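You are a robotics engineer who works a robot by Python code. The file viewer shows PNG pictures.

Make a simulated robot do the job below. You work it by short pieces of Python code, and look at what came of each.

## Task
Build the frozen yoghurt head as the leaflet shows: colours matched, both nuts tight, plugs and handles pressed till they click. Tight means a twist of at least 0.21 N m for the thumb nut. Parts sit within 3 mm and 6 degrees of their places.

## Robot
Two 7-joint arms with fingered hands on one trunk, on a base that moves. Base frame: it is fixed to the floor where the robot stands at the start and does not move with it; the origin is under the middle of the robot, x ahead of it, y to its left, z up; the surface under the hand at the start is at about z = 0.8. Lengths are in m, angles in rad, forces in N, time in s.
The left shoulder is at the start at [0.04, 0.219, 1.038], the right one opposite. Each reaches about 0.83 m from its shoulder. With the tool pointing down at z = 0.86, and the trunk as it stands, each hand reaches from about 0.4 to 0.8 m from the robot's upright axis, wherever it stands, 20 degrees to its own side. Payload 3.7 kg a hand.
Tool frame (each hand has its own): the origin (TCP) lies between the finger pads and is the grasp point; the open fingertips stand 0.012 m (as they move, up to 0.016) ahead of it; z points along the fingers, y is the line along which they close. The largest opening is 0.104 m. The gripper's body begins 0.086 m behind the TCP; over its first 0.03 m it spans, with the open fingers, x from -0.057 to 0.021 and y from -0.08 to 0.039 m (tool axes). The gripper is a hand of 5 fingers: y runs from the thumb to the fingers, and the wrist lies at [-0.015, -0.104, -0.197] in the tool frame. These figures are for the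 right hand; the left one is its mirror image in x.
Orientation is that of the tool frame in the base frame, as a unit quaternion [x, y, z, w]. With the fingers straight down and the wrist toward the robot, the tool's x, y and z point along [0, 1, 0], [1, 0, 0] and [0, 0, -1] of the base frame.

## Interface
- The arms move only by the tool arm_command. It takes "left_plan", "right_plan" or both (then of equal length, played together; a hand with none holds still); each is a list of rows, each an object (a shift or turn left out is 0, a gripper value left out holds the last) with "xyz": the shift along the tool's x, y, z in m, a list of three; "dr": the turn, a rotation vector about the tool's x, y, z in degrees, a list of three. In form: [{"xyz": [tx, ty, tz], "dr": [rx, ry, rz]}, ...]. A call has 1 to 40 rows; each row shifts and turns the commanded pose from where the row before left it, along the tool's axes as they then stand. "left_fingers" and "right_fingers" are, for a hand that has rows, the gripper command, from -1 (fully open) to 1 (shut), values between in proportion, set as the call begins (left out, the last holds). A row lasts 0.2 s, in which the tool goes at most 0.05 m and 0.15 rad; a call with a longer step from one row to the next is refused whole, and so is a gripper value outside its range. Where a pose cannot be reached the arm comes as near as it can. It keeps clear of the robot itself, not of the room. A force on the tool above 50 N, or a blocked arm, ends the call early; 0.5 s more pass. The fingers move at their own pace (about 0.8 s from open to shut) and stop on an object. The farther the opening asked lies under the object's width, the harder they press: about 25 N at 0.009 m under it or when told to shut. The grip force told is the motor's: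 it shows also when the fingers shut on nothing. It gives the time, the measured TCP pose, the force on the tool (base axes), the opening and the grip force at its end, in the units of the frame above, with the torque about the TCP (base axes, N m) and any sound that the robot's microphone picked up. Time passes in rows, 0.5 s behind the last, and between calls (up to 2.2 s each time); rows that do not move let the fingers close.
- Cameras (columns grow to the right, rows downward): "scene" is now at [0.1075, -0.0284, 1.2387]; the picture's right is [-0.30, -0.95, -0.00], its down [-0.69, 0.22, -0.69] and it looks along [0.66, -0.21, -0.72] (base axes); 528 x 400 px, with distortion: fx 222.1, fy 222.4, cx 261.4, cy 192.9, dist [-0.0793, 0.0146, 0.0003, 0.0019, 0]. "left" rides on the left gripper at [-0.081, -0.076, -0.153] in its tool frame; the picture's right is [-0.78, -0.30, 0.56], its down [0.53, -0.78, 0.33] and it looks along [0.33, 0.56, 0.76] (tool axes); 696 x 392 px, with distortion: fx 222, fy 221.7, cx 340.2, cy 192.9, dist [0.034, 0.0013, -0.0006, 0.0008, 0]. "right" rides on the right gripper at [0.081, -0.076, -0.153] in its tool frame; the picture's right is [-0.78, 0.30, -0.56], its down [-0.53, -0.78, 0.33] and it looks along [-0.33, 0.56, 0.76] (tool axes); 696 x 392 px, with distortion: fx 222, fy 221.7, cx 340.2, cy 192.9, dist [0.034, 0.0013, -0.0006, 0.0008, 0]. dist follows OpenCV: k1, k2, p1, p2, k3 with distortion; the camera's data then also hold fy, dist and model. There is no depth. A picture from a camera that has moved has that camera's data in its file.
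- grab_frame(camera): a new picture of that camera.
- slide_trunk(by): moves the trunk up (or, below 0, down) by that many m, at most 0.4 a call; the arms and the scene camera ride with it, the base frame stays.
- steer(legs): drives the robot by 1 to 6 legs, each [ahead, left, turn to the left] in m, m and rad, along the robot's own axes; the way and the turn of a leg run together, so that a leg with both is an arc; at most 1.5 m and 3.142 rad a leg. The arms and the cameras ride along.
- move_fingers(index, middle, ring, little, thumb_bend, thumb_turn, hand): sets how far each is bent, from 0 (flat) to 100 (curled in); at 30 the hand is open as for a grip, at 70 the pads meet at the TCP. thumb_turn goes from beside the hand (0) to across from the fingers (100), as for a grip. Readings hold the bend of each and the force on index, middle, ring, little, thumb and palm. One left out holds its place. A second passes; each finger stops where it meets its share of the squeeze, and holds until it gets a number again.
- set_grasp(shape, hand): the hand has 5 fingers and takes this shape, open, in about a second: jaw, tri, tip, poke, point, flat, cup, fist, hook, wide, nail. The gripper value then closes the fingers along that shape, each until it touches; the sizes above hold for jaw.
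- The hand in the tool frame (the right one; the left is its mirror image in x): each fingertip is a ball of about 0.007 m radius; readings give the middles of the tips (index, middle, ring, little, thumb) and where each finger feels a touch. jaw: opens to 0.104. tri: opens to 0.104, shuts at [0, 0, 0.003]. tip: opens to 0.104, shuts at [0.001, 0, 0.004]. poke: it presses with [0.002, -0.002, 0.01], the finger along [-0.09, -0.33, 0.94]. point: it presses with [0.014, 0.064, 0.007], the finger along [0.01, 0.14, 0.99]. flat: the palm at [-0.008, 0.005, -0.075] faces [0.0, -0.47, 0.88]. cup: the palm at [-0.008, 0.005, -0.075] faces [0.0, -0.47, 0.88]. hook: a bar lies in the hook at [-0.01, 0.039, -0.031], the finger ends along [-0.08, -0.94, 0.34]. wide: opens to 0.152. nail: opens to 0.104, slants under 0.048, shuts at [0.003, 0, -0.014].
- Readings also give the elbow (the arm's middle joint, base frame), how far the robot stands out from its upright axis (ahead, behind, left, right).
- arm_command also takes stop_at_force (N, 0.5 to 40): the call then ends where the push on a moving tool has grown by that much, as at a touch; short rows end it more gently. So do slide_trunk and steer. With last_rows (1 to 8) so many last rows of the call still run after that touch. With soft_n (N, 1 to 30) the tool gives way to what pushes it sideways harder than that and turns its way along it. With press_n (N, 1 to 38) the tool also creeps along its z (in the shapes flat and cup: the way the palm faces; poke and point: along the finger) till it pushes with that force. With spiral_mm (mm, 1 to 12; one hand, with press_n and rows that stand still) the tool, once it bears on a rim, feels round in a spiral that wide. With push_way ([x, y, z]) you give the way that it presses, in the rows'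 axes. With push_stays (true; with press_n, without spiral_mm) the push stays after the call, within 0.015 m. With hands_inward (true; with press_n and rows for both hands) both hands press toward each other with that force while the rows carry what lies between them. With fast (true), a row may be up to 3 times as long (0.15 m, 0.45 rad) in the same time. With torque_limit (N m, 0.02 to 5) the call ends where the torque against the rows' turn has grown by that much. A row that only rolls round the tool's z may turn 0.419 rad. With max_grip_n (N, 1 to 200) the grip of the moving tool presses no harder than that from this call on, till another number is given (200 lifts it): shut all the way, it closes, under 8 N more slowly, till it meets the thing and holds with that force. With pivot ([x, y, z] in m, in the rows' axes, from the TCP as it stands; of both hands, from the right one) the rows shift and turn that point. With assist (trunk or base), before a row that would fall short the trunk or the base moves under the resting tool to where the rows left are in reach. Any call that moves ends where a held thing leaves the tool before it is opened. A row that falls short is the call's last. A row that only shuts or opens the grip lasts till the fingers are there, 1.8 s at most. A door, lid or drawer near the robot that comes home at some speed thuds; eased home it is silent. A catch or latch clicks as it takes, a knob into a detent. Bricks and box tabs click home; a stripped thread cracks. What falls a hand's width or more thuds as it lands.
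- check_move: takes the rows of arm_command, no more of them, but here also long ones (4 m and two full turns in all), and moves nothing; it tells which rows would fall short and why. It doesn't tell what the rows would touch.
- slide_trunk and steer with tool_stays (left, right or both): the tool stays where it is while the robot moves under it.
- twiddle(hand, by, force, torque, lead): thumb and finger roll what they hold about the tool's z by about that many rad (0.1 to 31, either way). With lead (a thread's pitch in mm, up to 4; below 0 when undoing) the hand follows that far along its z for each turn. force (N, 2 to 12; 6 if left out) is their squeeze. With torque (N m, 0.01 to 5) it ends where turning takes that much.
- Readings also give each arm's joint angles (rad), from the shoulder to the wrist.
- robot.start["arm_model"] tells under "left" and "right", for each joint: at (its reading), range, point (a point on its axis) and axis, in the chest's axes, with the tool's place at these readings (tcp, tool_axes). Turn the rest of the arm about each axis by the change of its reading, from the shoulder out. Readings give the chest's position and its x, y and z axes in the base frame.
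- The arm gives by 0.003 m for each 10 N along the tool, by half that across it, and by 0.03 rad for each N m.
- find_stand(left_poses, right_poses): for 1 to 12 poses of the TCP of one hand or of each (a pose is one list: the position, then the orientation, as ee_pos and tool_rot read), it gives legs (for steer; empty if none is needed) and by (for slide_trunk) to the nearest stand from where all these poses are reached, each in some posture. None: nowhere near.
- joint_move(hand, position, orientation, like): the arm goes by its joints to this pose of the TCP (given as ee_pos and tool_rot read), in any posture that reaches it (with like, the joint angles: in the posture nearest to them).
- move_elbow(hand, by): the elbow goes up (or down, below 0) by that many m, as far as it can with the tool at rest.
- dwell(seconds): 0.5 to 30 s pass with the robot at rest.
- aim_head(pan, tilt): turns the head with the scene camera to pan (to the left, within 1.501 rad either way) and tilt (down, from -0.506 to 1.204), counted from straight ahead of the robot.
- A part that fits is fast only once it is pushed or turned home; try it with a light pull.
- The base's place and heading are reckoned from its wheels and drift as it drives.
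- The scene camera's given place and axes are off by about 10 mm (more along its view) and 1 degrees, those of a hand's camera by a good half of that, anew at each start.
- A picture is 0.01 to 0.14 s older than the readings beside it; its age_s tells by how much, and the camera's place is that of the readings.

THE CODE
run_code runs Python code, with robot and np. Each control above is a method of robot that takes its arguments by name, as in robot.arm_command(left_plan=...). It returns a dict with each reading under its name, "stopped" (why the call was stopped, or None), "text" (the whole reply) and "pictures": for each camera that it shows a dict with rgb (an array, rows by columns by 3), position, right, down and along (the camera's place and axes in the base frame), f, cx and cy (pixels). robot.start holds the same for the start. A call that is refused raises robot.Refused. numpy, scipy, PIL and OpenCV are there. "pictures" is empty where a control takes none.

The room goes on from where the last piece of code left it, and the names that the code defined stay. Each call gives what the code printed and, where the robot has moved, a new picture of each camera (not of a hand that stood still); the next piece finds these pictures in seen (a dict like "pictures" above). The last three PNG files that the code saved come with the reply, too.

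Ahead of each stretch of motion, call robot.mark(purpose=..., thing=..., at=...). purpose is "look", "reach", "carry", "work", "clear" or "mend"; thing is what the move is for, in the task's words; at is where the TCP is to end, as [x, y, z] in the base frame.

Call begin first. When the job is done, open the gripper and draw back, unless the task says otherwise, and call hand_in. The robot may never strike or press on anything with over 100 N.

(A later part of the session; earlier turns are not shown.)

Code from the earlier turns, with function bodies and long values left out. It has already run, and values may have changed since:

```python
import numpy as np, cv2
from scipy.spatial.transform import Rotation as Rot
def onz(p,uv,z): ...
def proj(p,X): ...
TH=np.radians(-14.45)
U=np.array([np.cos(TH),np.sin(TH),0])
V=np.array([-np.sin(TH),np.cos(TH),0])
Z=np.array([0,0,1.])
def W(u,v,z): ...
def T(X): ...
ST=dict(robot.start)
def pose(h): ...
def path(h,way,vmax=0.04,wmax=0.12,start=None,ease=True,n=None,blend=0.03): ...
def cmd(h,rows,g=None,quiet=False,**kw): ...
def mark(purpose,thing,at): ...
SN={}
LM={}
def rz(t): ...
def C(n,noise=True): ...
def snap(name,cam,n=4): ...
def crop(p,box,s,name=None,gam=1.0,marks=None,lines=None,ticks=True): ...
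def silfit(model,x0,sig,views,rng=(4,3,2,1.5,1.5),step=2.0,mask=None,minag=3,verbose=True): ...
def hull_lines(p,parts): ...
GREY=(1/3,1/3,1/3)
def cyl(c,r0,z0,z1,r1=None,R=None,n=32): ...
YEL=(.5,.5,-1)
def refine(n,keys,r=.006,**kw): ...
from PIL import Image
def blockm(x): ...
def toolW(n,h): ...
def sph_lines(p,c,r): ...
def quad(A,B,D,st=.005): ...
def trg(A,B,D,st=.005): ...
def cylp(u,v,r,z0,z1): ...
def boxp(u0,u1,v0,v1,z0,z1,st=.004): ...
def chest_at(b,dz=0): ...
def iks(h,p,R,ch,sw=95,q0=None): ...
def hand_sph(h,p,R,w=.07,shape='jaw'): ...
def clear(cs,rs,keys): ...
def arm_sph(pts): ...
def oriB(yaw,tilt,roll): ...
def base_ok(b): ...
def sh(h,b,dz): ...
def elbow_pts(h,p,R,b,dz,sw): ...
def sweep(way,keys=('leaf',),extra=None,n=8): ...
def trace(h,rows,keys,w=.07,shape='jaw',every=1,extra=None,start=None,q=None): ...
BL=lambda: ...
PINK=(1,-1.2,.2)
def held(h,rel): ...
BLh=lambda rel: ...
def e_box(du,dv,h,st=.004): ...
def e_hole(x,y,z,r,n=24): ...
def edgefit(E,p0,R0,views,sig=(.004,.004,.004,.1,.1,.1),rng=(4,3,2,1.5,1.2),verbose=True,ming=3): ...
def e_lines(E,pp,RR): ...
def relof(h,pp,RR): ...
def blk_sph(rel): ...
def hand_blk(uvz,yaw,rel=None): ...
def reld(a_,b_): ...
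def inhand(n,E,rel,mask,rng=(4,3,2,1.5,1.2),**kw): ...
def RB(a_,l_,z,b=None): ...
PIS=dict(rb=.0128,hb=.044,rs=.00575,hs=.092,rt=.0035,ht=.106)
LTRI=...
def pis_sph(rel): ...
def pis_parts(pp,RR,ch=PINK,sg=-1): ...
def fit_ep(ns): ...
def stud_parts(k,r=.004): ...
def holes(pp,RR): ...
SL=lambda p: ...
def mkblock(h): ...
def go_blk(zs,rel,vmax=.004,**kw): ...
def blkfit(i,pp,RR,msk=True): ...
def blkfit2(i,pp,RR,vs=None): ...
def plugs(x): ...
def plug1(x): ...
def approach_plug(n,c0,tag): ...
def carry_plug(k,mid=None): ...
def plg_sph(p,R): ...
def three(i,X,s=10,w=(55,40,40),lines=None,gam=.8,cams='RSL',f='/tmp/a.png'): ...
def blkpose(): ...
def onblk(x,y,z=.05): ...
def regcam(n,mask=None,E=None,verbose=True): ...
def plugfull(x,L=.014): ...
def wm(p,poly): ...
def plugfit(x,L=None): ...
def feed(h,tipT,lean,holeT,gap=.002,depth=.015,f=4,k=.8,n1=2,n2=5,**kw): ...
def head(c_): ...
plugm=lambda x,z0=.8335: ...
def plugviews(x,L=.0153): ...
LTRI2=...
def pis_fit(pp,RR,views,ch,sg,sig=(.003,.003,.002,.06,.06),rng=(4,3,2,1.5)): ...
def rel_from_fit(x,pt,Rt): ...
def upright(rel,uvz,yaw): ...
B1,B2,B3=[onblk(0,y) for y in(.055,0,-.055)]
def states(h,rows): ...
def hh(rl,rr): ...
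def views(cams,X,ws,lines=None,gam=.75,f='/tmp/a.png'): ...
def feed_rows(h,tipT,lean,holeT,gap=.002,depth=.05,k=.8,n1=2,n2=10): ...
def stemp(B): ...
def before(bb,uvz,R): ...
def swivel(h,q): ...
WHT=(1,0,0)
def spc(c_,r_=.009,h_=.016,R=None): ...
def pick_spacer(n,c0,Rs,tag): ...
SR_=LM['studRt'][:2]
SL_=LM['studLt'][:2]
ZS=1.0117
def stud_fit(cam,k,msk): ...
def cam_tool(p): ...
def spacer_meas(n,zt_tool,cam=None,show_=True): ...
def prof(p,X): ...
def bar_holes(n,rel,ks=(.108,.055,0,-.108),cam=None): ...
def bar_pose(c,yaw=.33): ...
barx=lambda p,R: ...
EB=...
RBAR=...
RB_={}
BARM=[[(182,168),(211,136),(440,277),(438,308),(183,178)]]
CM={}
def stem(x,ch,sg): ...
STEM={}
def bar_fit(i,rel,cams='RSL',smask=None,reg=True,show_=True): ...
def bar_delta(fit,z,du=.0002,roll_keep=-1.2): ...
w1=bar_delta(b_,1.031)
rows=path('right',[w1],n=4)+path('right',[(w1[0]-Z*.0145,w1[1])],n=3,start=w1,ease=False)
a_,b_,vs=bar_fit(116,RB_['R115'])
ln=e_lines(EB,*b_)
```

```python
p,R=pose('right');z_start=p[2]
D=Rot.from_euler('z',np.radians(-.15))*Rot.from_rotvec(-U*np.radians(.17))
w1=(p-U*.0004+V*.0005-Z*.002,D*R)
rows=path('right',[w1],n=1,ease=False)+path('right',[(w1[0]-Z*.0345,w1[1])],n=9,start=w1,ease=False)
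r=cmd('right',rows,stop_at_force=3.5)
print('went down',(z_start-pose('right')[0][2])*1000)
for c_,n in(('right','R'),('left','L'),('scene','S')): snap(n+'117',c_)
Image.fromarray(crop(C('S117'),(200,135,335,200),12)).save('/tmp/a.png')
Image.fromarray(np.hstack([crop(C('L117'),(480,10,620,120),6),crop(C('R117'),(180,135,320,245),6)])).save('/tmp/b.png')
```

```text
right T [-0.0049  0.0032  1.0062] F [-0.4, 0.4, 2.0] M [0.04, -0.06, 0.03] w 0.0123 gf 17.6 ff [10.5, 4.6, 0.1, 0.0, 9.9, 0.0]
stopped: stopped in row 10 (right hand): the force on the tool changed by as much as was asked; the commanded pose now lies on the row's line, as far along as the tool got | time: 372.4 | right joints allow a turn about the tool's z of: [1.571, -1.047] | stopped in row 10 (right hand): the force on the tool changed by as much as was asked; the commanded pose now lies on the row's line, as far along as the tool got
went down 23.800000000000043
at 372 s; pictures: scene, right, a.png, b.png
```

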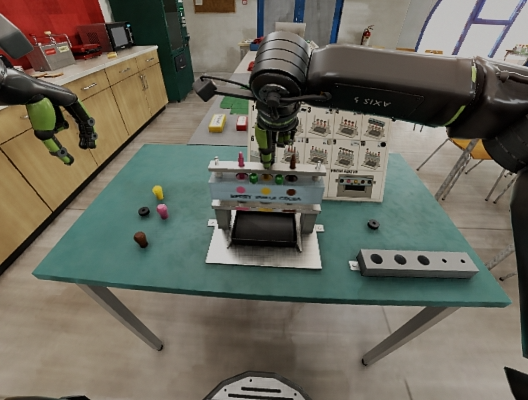

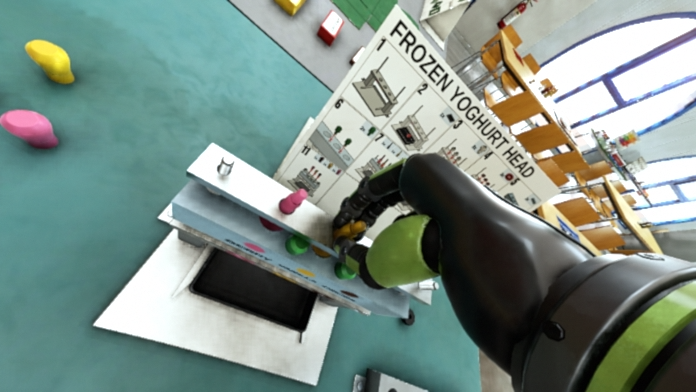

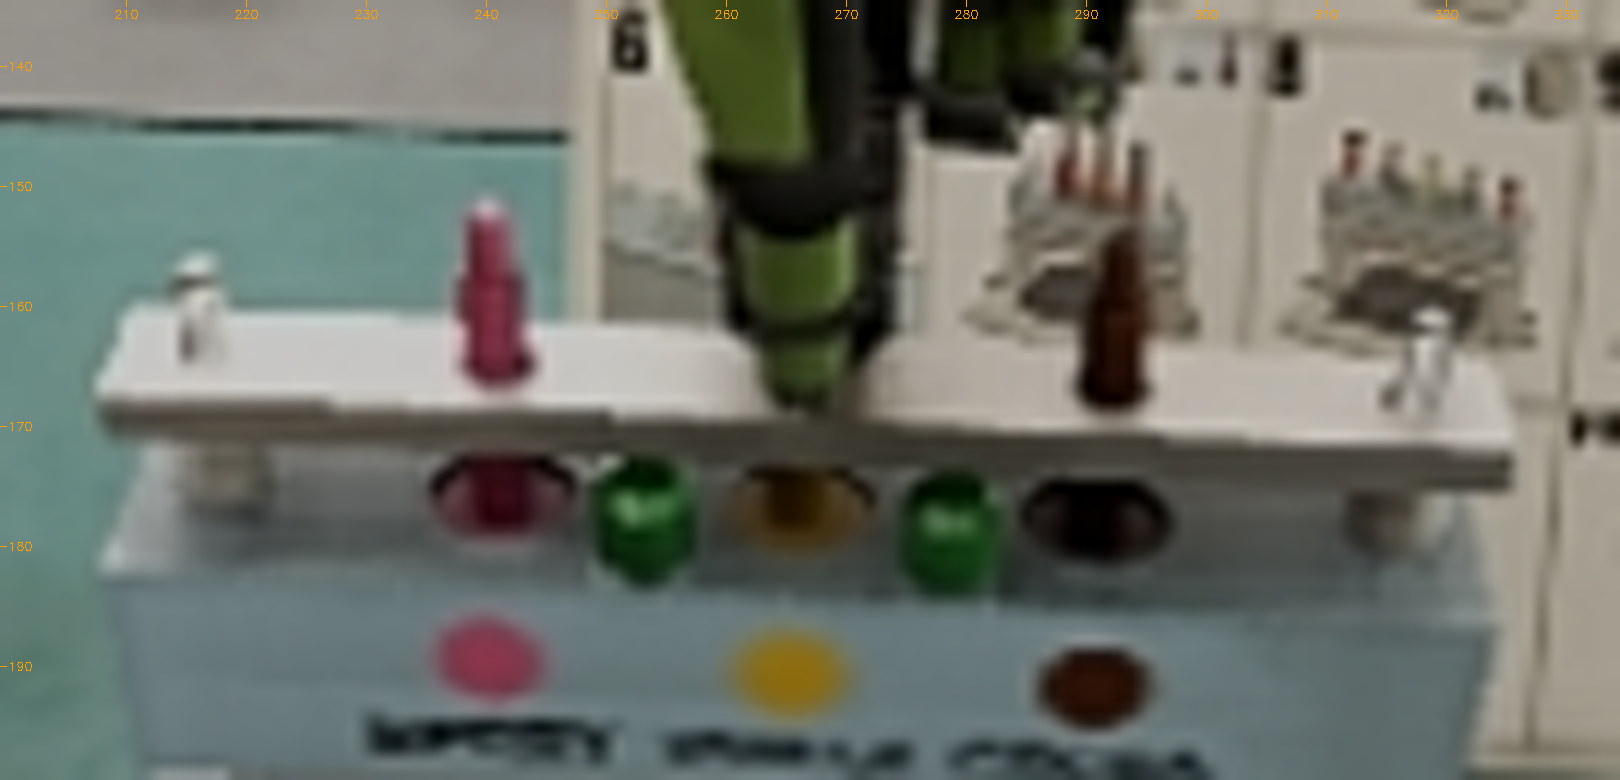

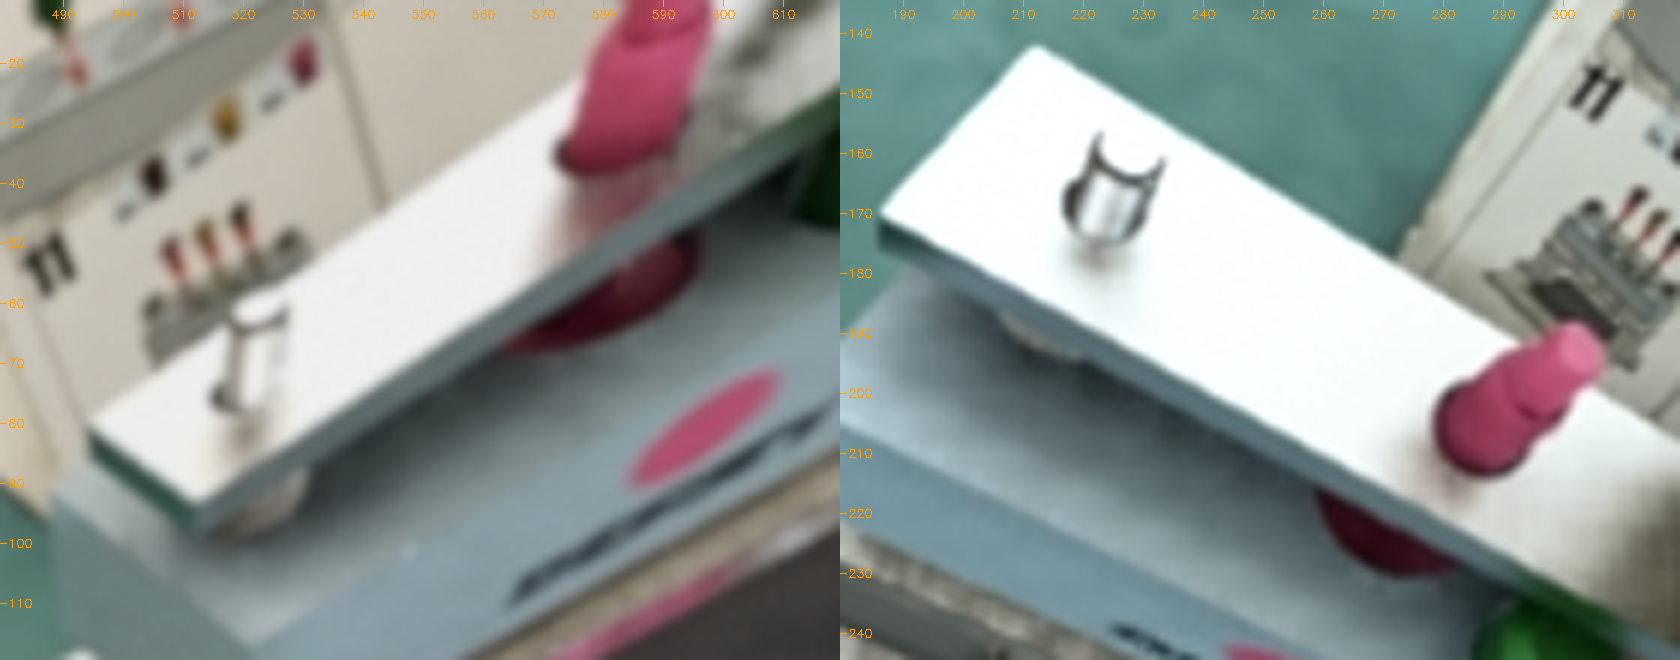

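```python
print(r.get('heard'),r.get('right_touch'),ST['right_fingertips'])
for n in('R117','S117'): refine(n,[])
RB2=[[(330,225),(348,188),(372,160),(420,148),(460,160),(560,235),(696,250),(696,392),(500,392),(470,345),(441,300),(440,278),(405,292),(378,300),(355,286),(330,255)]]
BARM2=[[(184,172),(211,139),(440,277),(434,308),(185,180)]]
cr=wm(regcam('R117',RB2+BARM2),RB2);cs=regcam('S117',[[(205,140),(330,140),(328,177),(205,172)]]);cs=wm(cs,[[(255,130),(278,130),(274,170),(258,170)]]);cl=regcam('L117',LTRI+[[(492,80),(600,0),(690,0),(512,100)]]);cl.pop('mask')
BARP=edgefit(EB,W(-.0036,.0012,.992),Rot.from_euler('z',TH+np.radians(90.27)),[cr,cs,cl],rng=(3,2,1.5,1.2))
pp,RR=BARP;print([np.round(T(pp+RR.apply([s_,0,0])),4) for s_ in(.1078,0,-.1078)])
Image.fromarray(np.hstack([crop(cl,(480,10,620,120),6,lines=e_lines(EB,*BARP)),crop(cr,(310,190,450,300),6,gam=.7)])).save('/tmp/b.png')
```

```text
None [[0.0043, 0.0087, 0.0053], [-0.0042, 0.0065, 0.0034], None, None, [0.0001, -0.0016, 0.0007]] [[0.0081, 0.0116, 0.0029], [-0.0095, 0.0077, 0.0013], [-0.0261, -0.0042, -0.0655], [-0.0372, -0.0062, -0.0708], [0.0, -0.0072, 0.0003]]
R117 refined on 14 [ 0.3 -0.7 -0.2 -0.4  0.2 -0.2]
S117 refined on 11 [ 0.1 -0.2  0.1 -0.4 -0.4 -0.2]
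R117 shift [0.5 0.2 0.1] rot [-0.02 -0.04  0.16]
S117 shift [-0.2 -0.5  0.1] rot [ 0.02 -0.   -0.01]
L117 shift [ 0.7 -0.9  0.4] rot [-0.01 -0.16  0.05]
pos [-0.0028  0.002   0.9938] rot(u,v,z) deg [-1.09 -1.42 90.49] sd [0.08 0.05 0.11] [0.1  0.27 0.05] pts 531 inl 449
[array([-0.0038,  0.1098,  0.9941]), array([-0.0028,  0.002 ,  0.9938]), array([-0.0019, -0.1058,  0.9934])]
at 372 s; pictures: b.png
```

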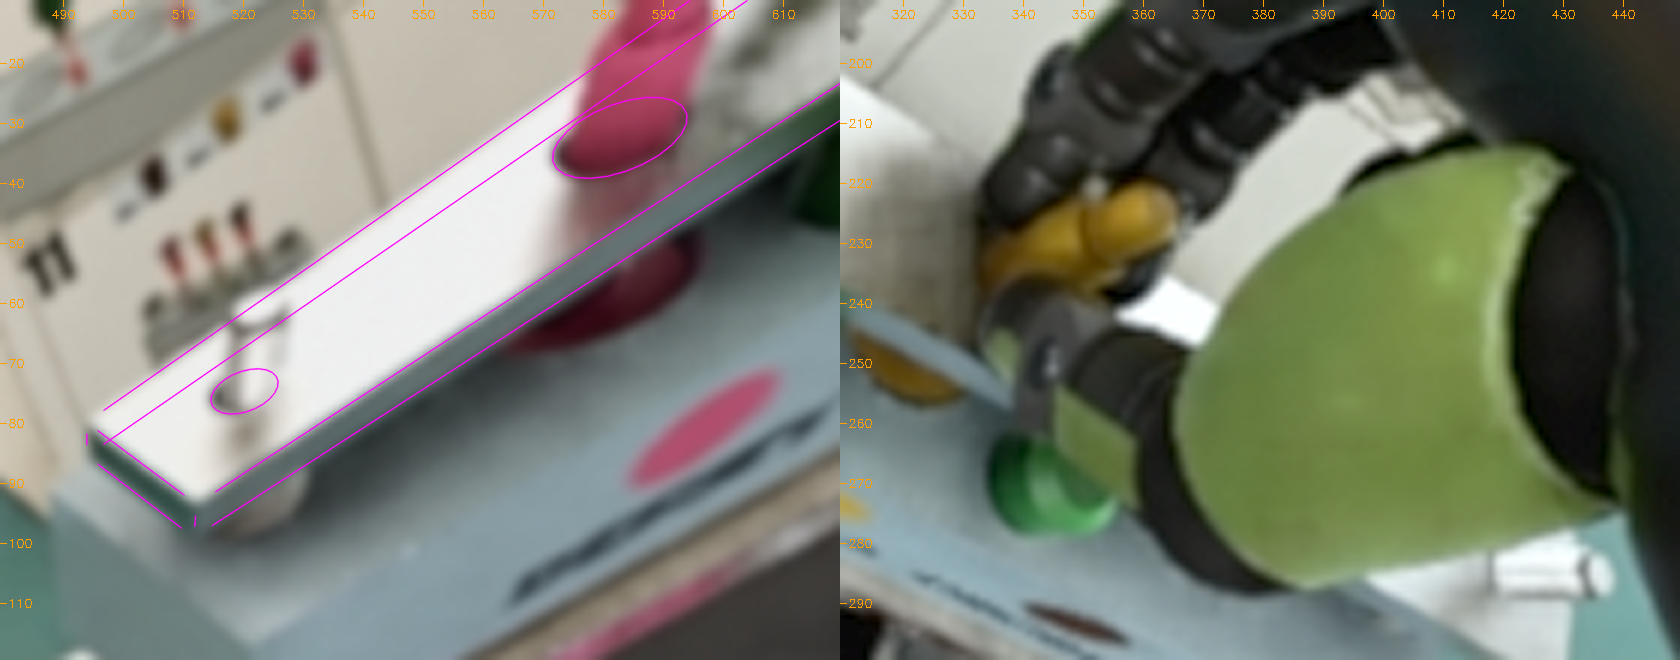

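```python
def near_views(X,k=6,cams='LR'):
    o=[]
    for n in SN:
        if n[0] not in cams: continue
        p=C(n);dd=X-p['position'];cs=dd@p['along']/np.linalg.norm(dd);H_,W_=p['rgb'].shape[:2]
        if cs<.4: continue
        uv=proj(p,X)
        if 15<uv[0]<W_-15 and 15<uv[1]<H_-15: o.append((round(float(np.linalg.norm(dd)*cs),3),n,np.round(T(p['position']),2).tolist()))
    o.sort();return o[:k]
print(near_views(W(.0124,-.294,.81),12));print(near_views(W(.016,.352,.81),12));print(near_views(W(.01,.28,.82),12))
nv=near_views(W(.0124,-.294,.81),12)
views([C(x[1]) for x in nv[:3]],W(.0124,-.294,.808),(40,40,40),gam=.5)
```

```text
[(0.124, 'R33a', [-0.05, -0.25, 0.91]), (0.125, 'R33b', [-0.05, -0.25, 0.92]), (0.137, 'R34', [-0.05, -0.25, 0.94]), (0.143, 'R32', [-0.05, -0.25, 0.94]), (0.164, 'R87', [-0.05, -0.39, 1.04]), (0.164, 'R88', [-0.05, -0.39, 1.04]), (0.199, 'R86', [-0.05, -0.39, 1.08]), (0.227, 'R26', [-0.19, -0.24, 0.95]), (0.227, 'R26a', [-0.19, -0.24, 0.95]), (0.227, 'R27', [-0.19, -0.24, 0.95]), (0.231, 'R28', [-0.19, -0.24, 0.95]), (0.231, 'R78', [-0.19, -0.37, 1.0])]
[(0.272, 'L18', [-0.2, 0.31, 1.05]), (0.272, 'L19', [-0.2, 0.31, 1.05]), (0.272, 'L23', [-0.2, 0.31, 1.05]), (0.272, 'L32', [-0.2, 0.31, 1.05]), (0.272, 'L47', [-0.2, 0.31, 1.05]), (0.272, 'L48', [-0.2, 0.31, 1.05]), (0.273, 'L14', [-0.2, 0.31, 1.05]), (0.273, 'L16', [-0.2, 0.31, 1.05]), (0.273, 'L17', [-0.2, 0.31, 1.05]), (0.273, 'L24', [-0.2, 0.31, 1.05]), (0.273, 'L25', [-0.2, 0.31, 1.05]), (0.273, 'L30', [-0.2, 0.31, 1.05])]
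[(0.185, 'R48', [-0.08, 0.14, 1.06]), (0.201, 'R18', [-0.09, 0.14, 1.08]), (0.201, 'R47', [-0.09, 0.14, 1.07]), (0.225, 'L92', [0.03, 0.32, 1.17]), (0.225, 'R75', [-0.11, 0.12, 1.12]), (0.225, 'R76', [-0.11, 0.12, 1.12]), (0.226, 'R74', [-0.11, 0.12, 1.12]), (0.227, 'R17', [-0.09, 0.14, 1.11]), (0.229, 'R73', [-0.11, 0.12, 1.13]), (0.237, 'R82', [-0.1, 0.07, 1.16]), (0.239, 'R90', [-0.09, 0.09, 1.15]), (0.24, 'R80', [-0.1, 0.06, 1.15])]
origin 230 144 scale 8; origin 232 145 scale 8; origin 210 151 scale 8;
at 372 s; pictures: a.png
```

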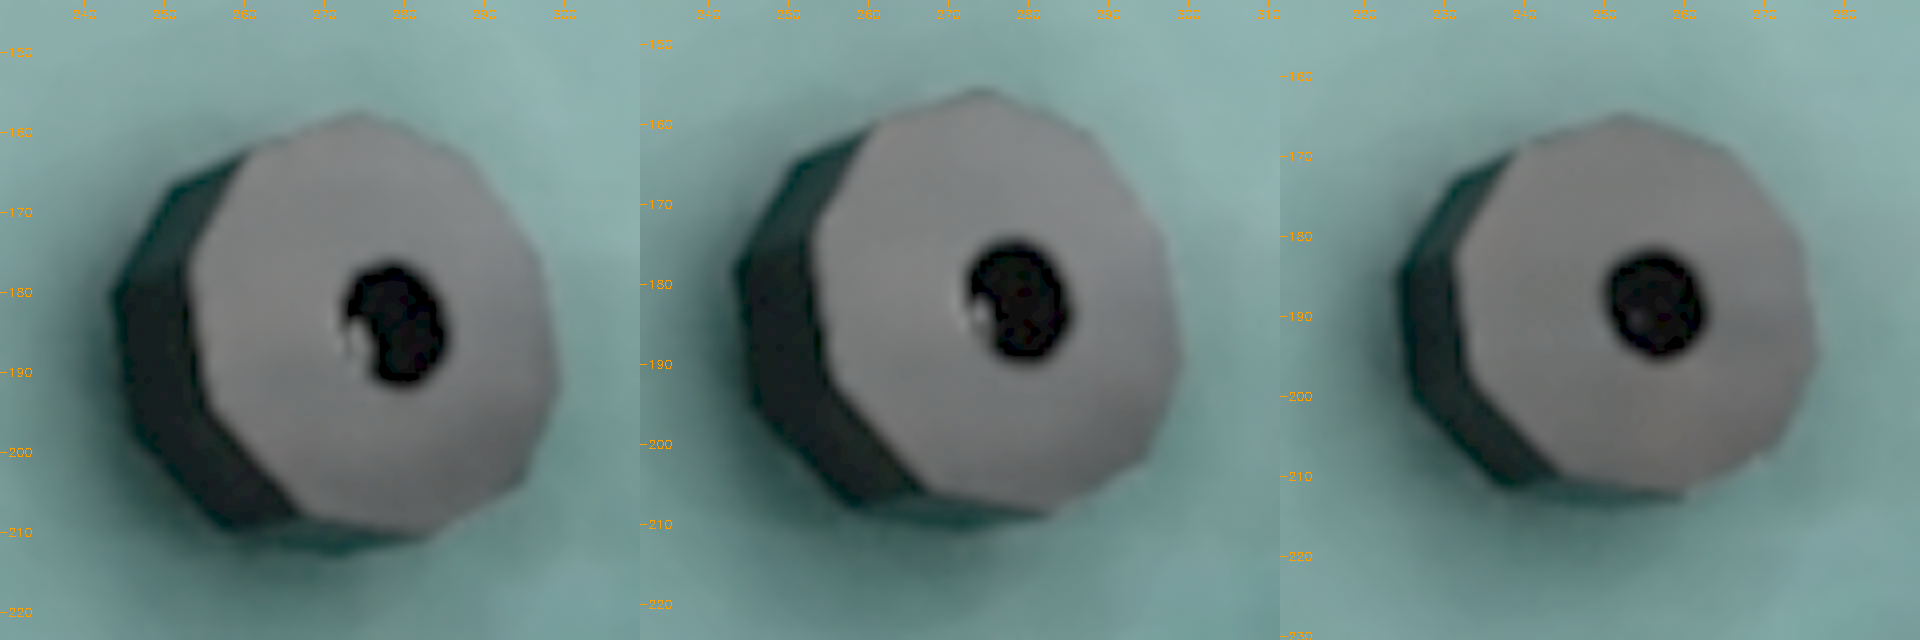

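```python
p=C('R33a')
top=np.array([(274.3,157.3),(287.7,163.5),(297,175.8),(299.6,191.3),(295,204),(283,211),(267,208),(255,194.5),(252.5,177.5),(261,162.3)])
bot=np.array([(251,166.8),(243.3,180.3),(246,197.5),(258,209.7),(273,213)])
for zt in(.811,.812,.813,.814):
    P_=np.array([T(onz(p,u,zt)) for u in top]);c=P_.mean(0);rr=np.linalg.norm(P_-c,axis=1);an=np.degrees(np.arctan2(*(P_-c)[:,[1,0]].T))
    ds=[]
    for ub,it in zip(bot,(9,8,7,6,5)):
        zs=np.linspace(.795,.81,151);e=[np.linalg.norm(proj(p,W(*P_[it][:2],z))-ub) for z in zs];ds.append(zt-zs[np.argmin(e)])
    print(zt,np.round(c,4),round(rr.mean(),4),round(rr.std(),5),np.round(an%36,1).mean(),np.round(ds,4))
print(LM['nutR'],LM.get('nutL'))
views([C('R48'),C('R18'),C('R117')],W(.01,.28,.825),(45,45,45),gam=.7)
views([C('L92'),C('L115'),C('L18')],W(.016,.352,.81),(16,16,16),gam=.5,f='/tmp/b.png')
```

```text
0.811 [ 0.0141 -0.2968  0.811 ] 0.0154 0.00018 6.68 [0.0102 0.0091 0.009  0.0087 0.0096]
0.812 [ 0.0135 -0.2964  0.812 ] 0.0153 0.00018 6.68 [0.0101 0.009  0.009  0.0086 0.0096]
0.813 [ 0.0129 -0.2959  0.813 ] 0.0151 0.00017 6.68 [0.01   0.0089 0.0089 0.0085 0.0095]
0.814 [ 0.0123 -0.2955  0.814 ] 0.015 0.00017 6.68 [0.0099 0.0088 0.0088 0.0084 0.0094]
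[ 0.0124 -0.294   0.8149] [0.016  0.3519 0.813 ]
origin 26 57 scale 7; origin 32 83 scale 7; origin 0 87 scale 7; 
origin 543 360 scale 20; origin 370 199 scale 20; origin 317 325 scale 20;
at 372 s; pictures: a.png, b.png
```

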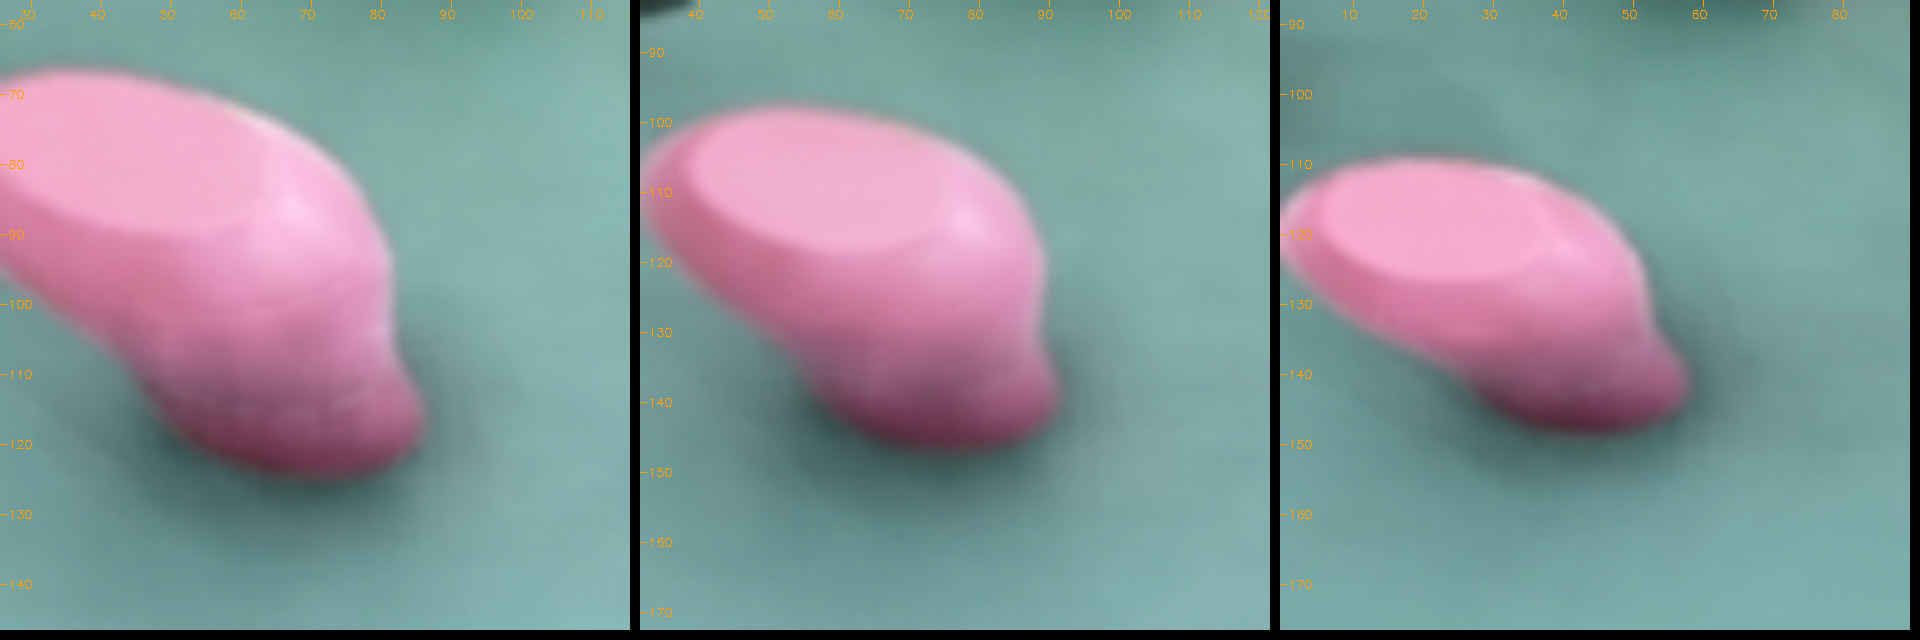

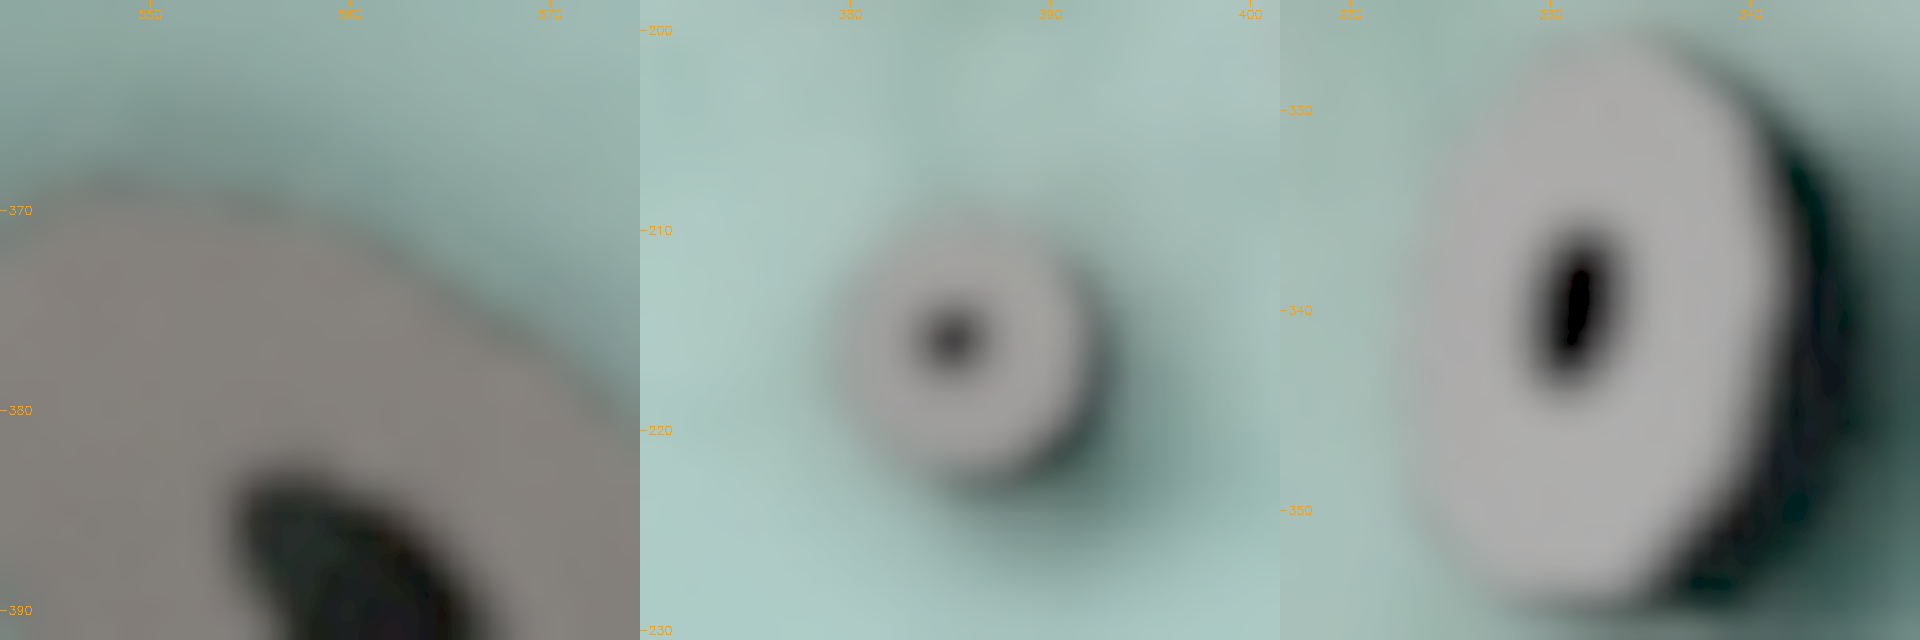

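```python
def e_nut(r=.015,h=.009,rh=.0042):
    E=[];a=np.radians(np.arange(11)*36.);Vx=np.c_[r*np.cos(a),r*np.sin(a),0*a]
    for i in range(10):
        t=Vx[i+1]-Vx[i];L_=np.linalg.norm(t);t/=L_;n_=np.array([t[1],-t[0],0]);P_=Vx[i]+np.linspace(.2,.8,4)[:,None]*L_*t
        E.append((P_,np.tile(t,(4,1)),[Z,n_]));E.append((P_-Z*h,np.tile(t,(4,1)),[-Z,n_]))
    return E+[e_hole(0,0,0,rh)]
EN=e_nut()
print('right');NR=edgefit(EN,W(.0124,-.2945,.814),Rot.from_euler('z',TH+np.radians(6.7)),[C(n) for n in('R33a','R33b','R34','R32','R87','R88','R26','R78')],sig=(.003,.003,.003,.002,.002,.1),rng=(3,2,1.5))
print('left')
for ph in(0,12,24):
    NL=edgefit(EN,W(.016,.352,.814),Rot.from_euler('z',TH+np.radians(ph)),[C(n) for n in('L92','L18','L115','L109','L108','L116')],sig=(.003,.003,.001,.002,.002,.3),rng=(3,2,1.5,1.2))
views([C('L92'),C('L18'),C('L108')],W(.016,.352,.81),(32,20,16),lambda p:e_lines(EN,*NL),gam=.5,f='/tmp/b.png')
# handle side views
nv=sorted([(np.arctan2(C(n)['position'][2]-.82,np.linalg.norm((C(n)['position']-W(.01,.28,.82))[:2])),d_,n) for d_,n,_ in near_views(W(.01,.28,.82),200)])
print([(round(np.degrees(a)),d_,n) for a,d_,n in nv[:12]])
views([C(x[2]) for x in nv[:3]],W(.01,.28,.825),(35,35,35),gam=.7)
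```

```text
right
pos [ 0.0128 -0.2947  0.813 ] rot(u,v,z) deg [-0.01 -0.    6.09] sd [0.04 0.03 0.06] [0.11 0.11 0.67] pts 429 inl 239
left
pos [0.0155 0.3519 0.8146] rot(u,v,z) deg [-0.   -0.01 -1.68] sd [0.11 0.1  0.17] [0.11 0.11 2.12] pts 322 inl 242
pos [0.0155 0.3519 0.8145] rot(u,v,z) deg [ 0.01 -0.01 -0.01] sd [0.12 0.11 0.18] [0.11 0.11 2.05] pts 335 inl 251
pos [0.0155 0.3519 0.8146] rot(u,v,z) deg [-0.01 -0.01 33.38] sd [0.12 0.1  0.17] [0.11 0.11 2.07] pts 326 inl 249
origin 527 328 scale 10; origin 313 321 scale 16; origin 273 305 scale 20; 
[(16, 0.344, 'L13'), (16, 0.392, 'L7'), (17, 0.329, 'L9'), (17, 0.354, 'L8'), (18, 0.615, 'L61'), (18, 0.615, 'L60'), (22, 0.643, 'L59'), (22, 0.912, 'L62'), (23, 0.304, 'L11'), (23, 0.295, 'L10'), (25, 0.937, 'L58'), (25, 0.915, 'L51')]
origin 159 261 scale 9; origin 166 250 scale 9; origin 142 274 scale 9;
at 372 s; pictures: b.png, a.png
```

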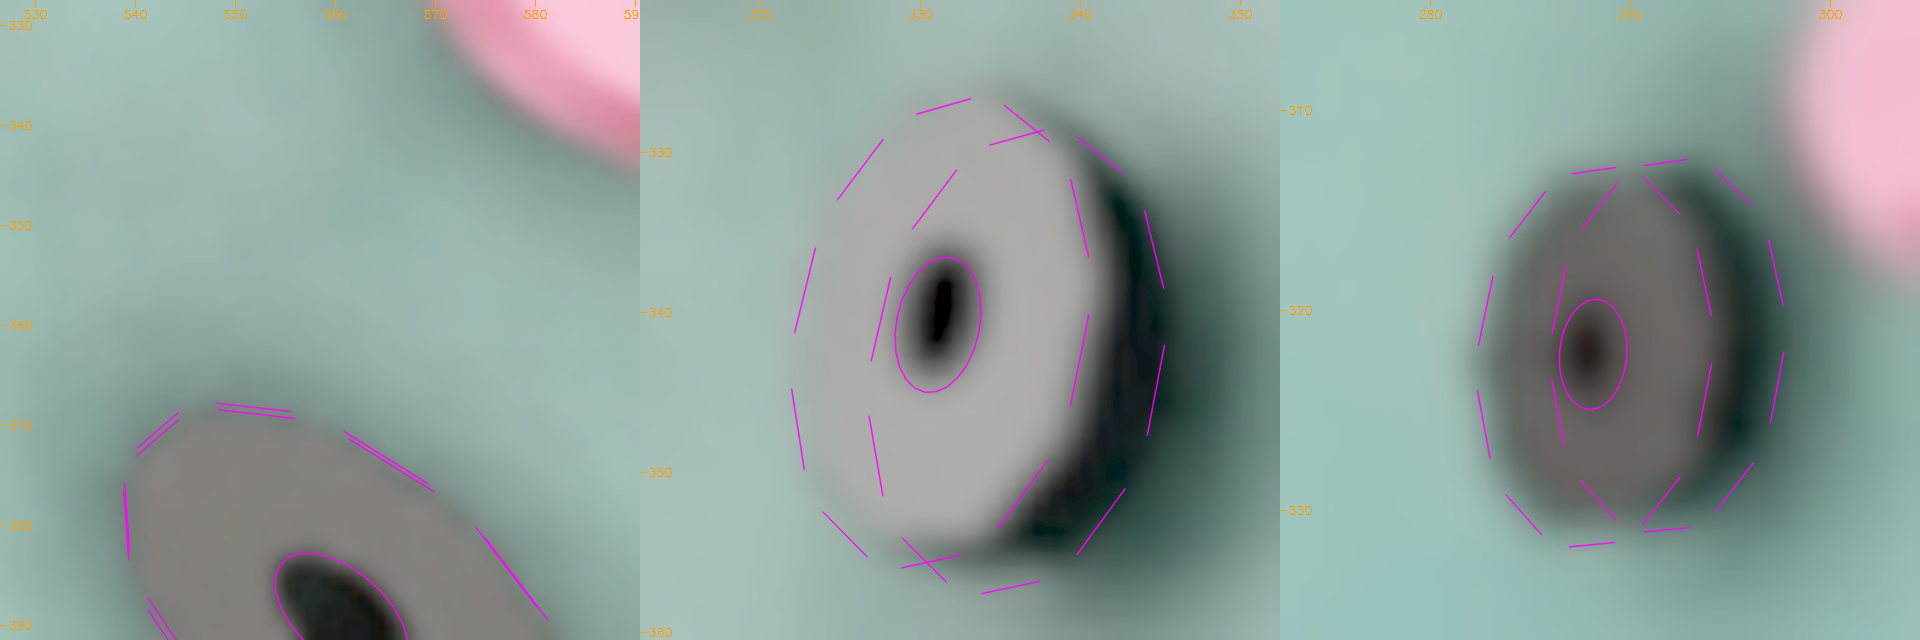

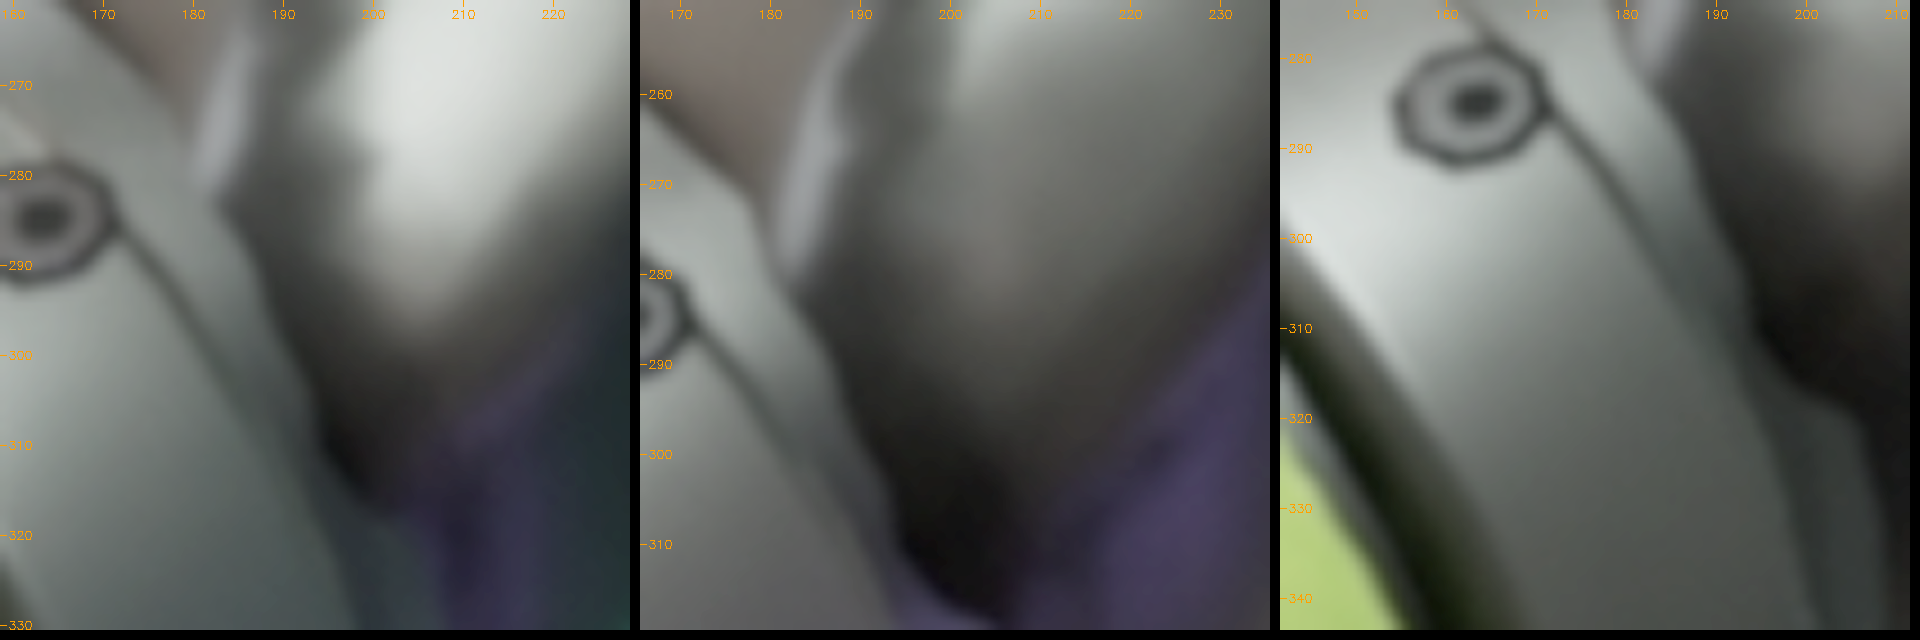

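```python
def handle(c,pr,ch=None,sg=0,R=None):
    r0,zn,r1,z1,z2,r2,h=pr
    head=np.r_[cyl(c,r0,zn,z1,r1=r1,R=R),cyl(c,r1,z2,h,r1=r2,R=R)]
    return [(cyl(c,r0,0,zn,R=R),ch,sg),(head,ch,sg)]
pr0=np.array([.008,.012,.013,.03,.036,.009,.042])
vs=[C(n) for n in('R48','R18','R117','R116','R115','S115','S107','L115','L108','L109','R47','R17','L92','S110')]
x=silfit(lambda x:handle((x[0],x[1],.801),x[2:],PINK,-1),np.r_[.01,.28,pr0],[.004,.004,.002,.004,.002,.004,.004,.002,.004],vs[:-1],rng=(6,4,3,2,1.5,1.2),step=1.5)
PRH=x[2:];HP={'pink':x[:2]}
views([C('R18'),C('R117'),C('S107')],W(*x[:2],.825),(45,45,16),lambda p:hull_lines(p,handle((x[0],x[1],.801),PRH)),gam=.7)
vs2=[C(n) for n in('R117','R116','R115','S115','S107','L115','L109','L108','R18')]
HP['yel']=silfit(lambda x:handle((x[0],x[1],.801),PRH,YEL,-1),[.085,.325],[.005,.005],vs2,rng=(8,6,4,3,2,1.5),step=1.5)
BRN=(1,-1,0)
HP['brown']=silfit(lambda x:handle((x[0],x[1],.801),PRH,BRN,-1),[-.09,.30],[.005,.005],[C(n) for n in('S115','L115','L109','L107','L108','S110')],rng=(8,6,4,3,2,1.5),step=1.5)
ln=lambda p:sum([hull_lines(p,handle((*HP[k],.801),PRH)) for k in HP],[])
views([C('L115'),C('S115')],W(0,.31,.82),(60,45),ln,f='/tmp/b.png')
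```

```text
fit [0.0091 0.289  0.01   0.013  0.0132 0.0278 0.0355 0.0137 0.0313] 
  sd [0.     0.     0.     0.0008 0.0001 0.0004 0.0001 0.     0.0004] pts 814 inl 661
origin 17 77 scale 7; origin 0 82 scale 7; origin 177 185 scale 20; 
fit [0.0868 0.3347] 
  sd [0.     0.0001] pts 359 inl 288
fit [-0.0901  0.3056] 
  sd [0.0001 0.0001] pts 179 inl 129
origin 345 150 scale 5; origin 108 168 scale 7;
at 372 s; pictures: a.png, b.png
```

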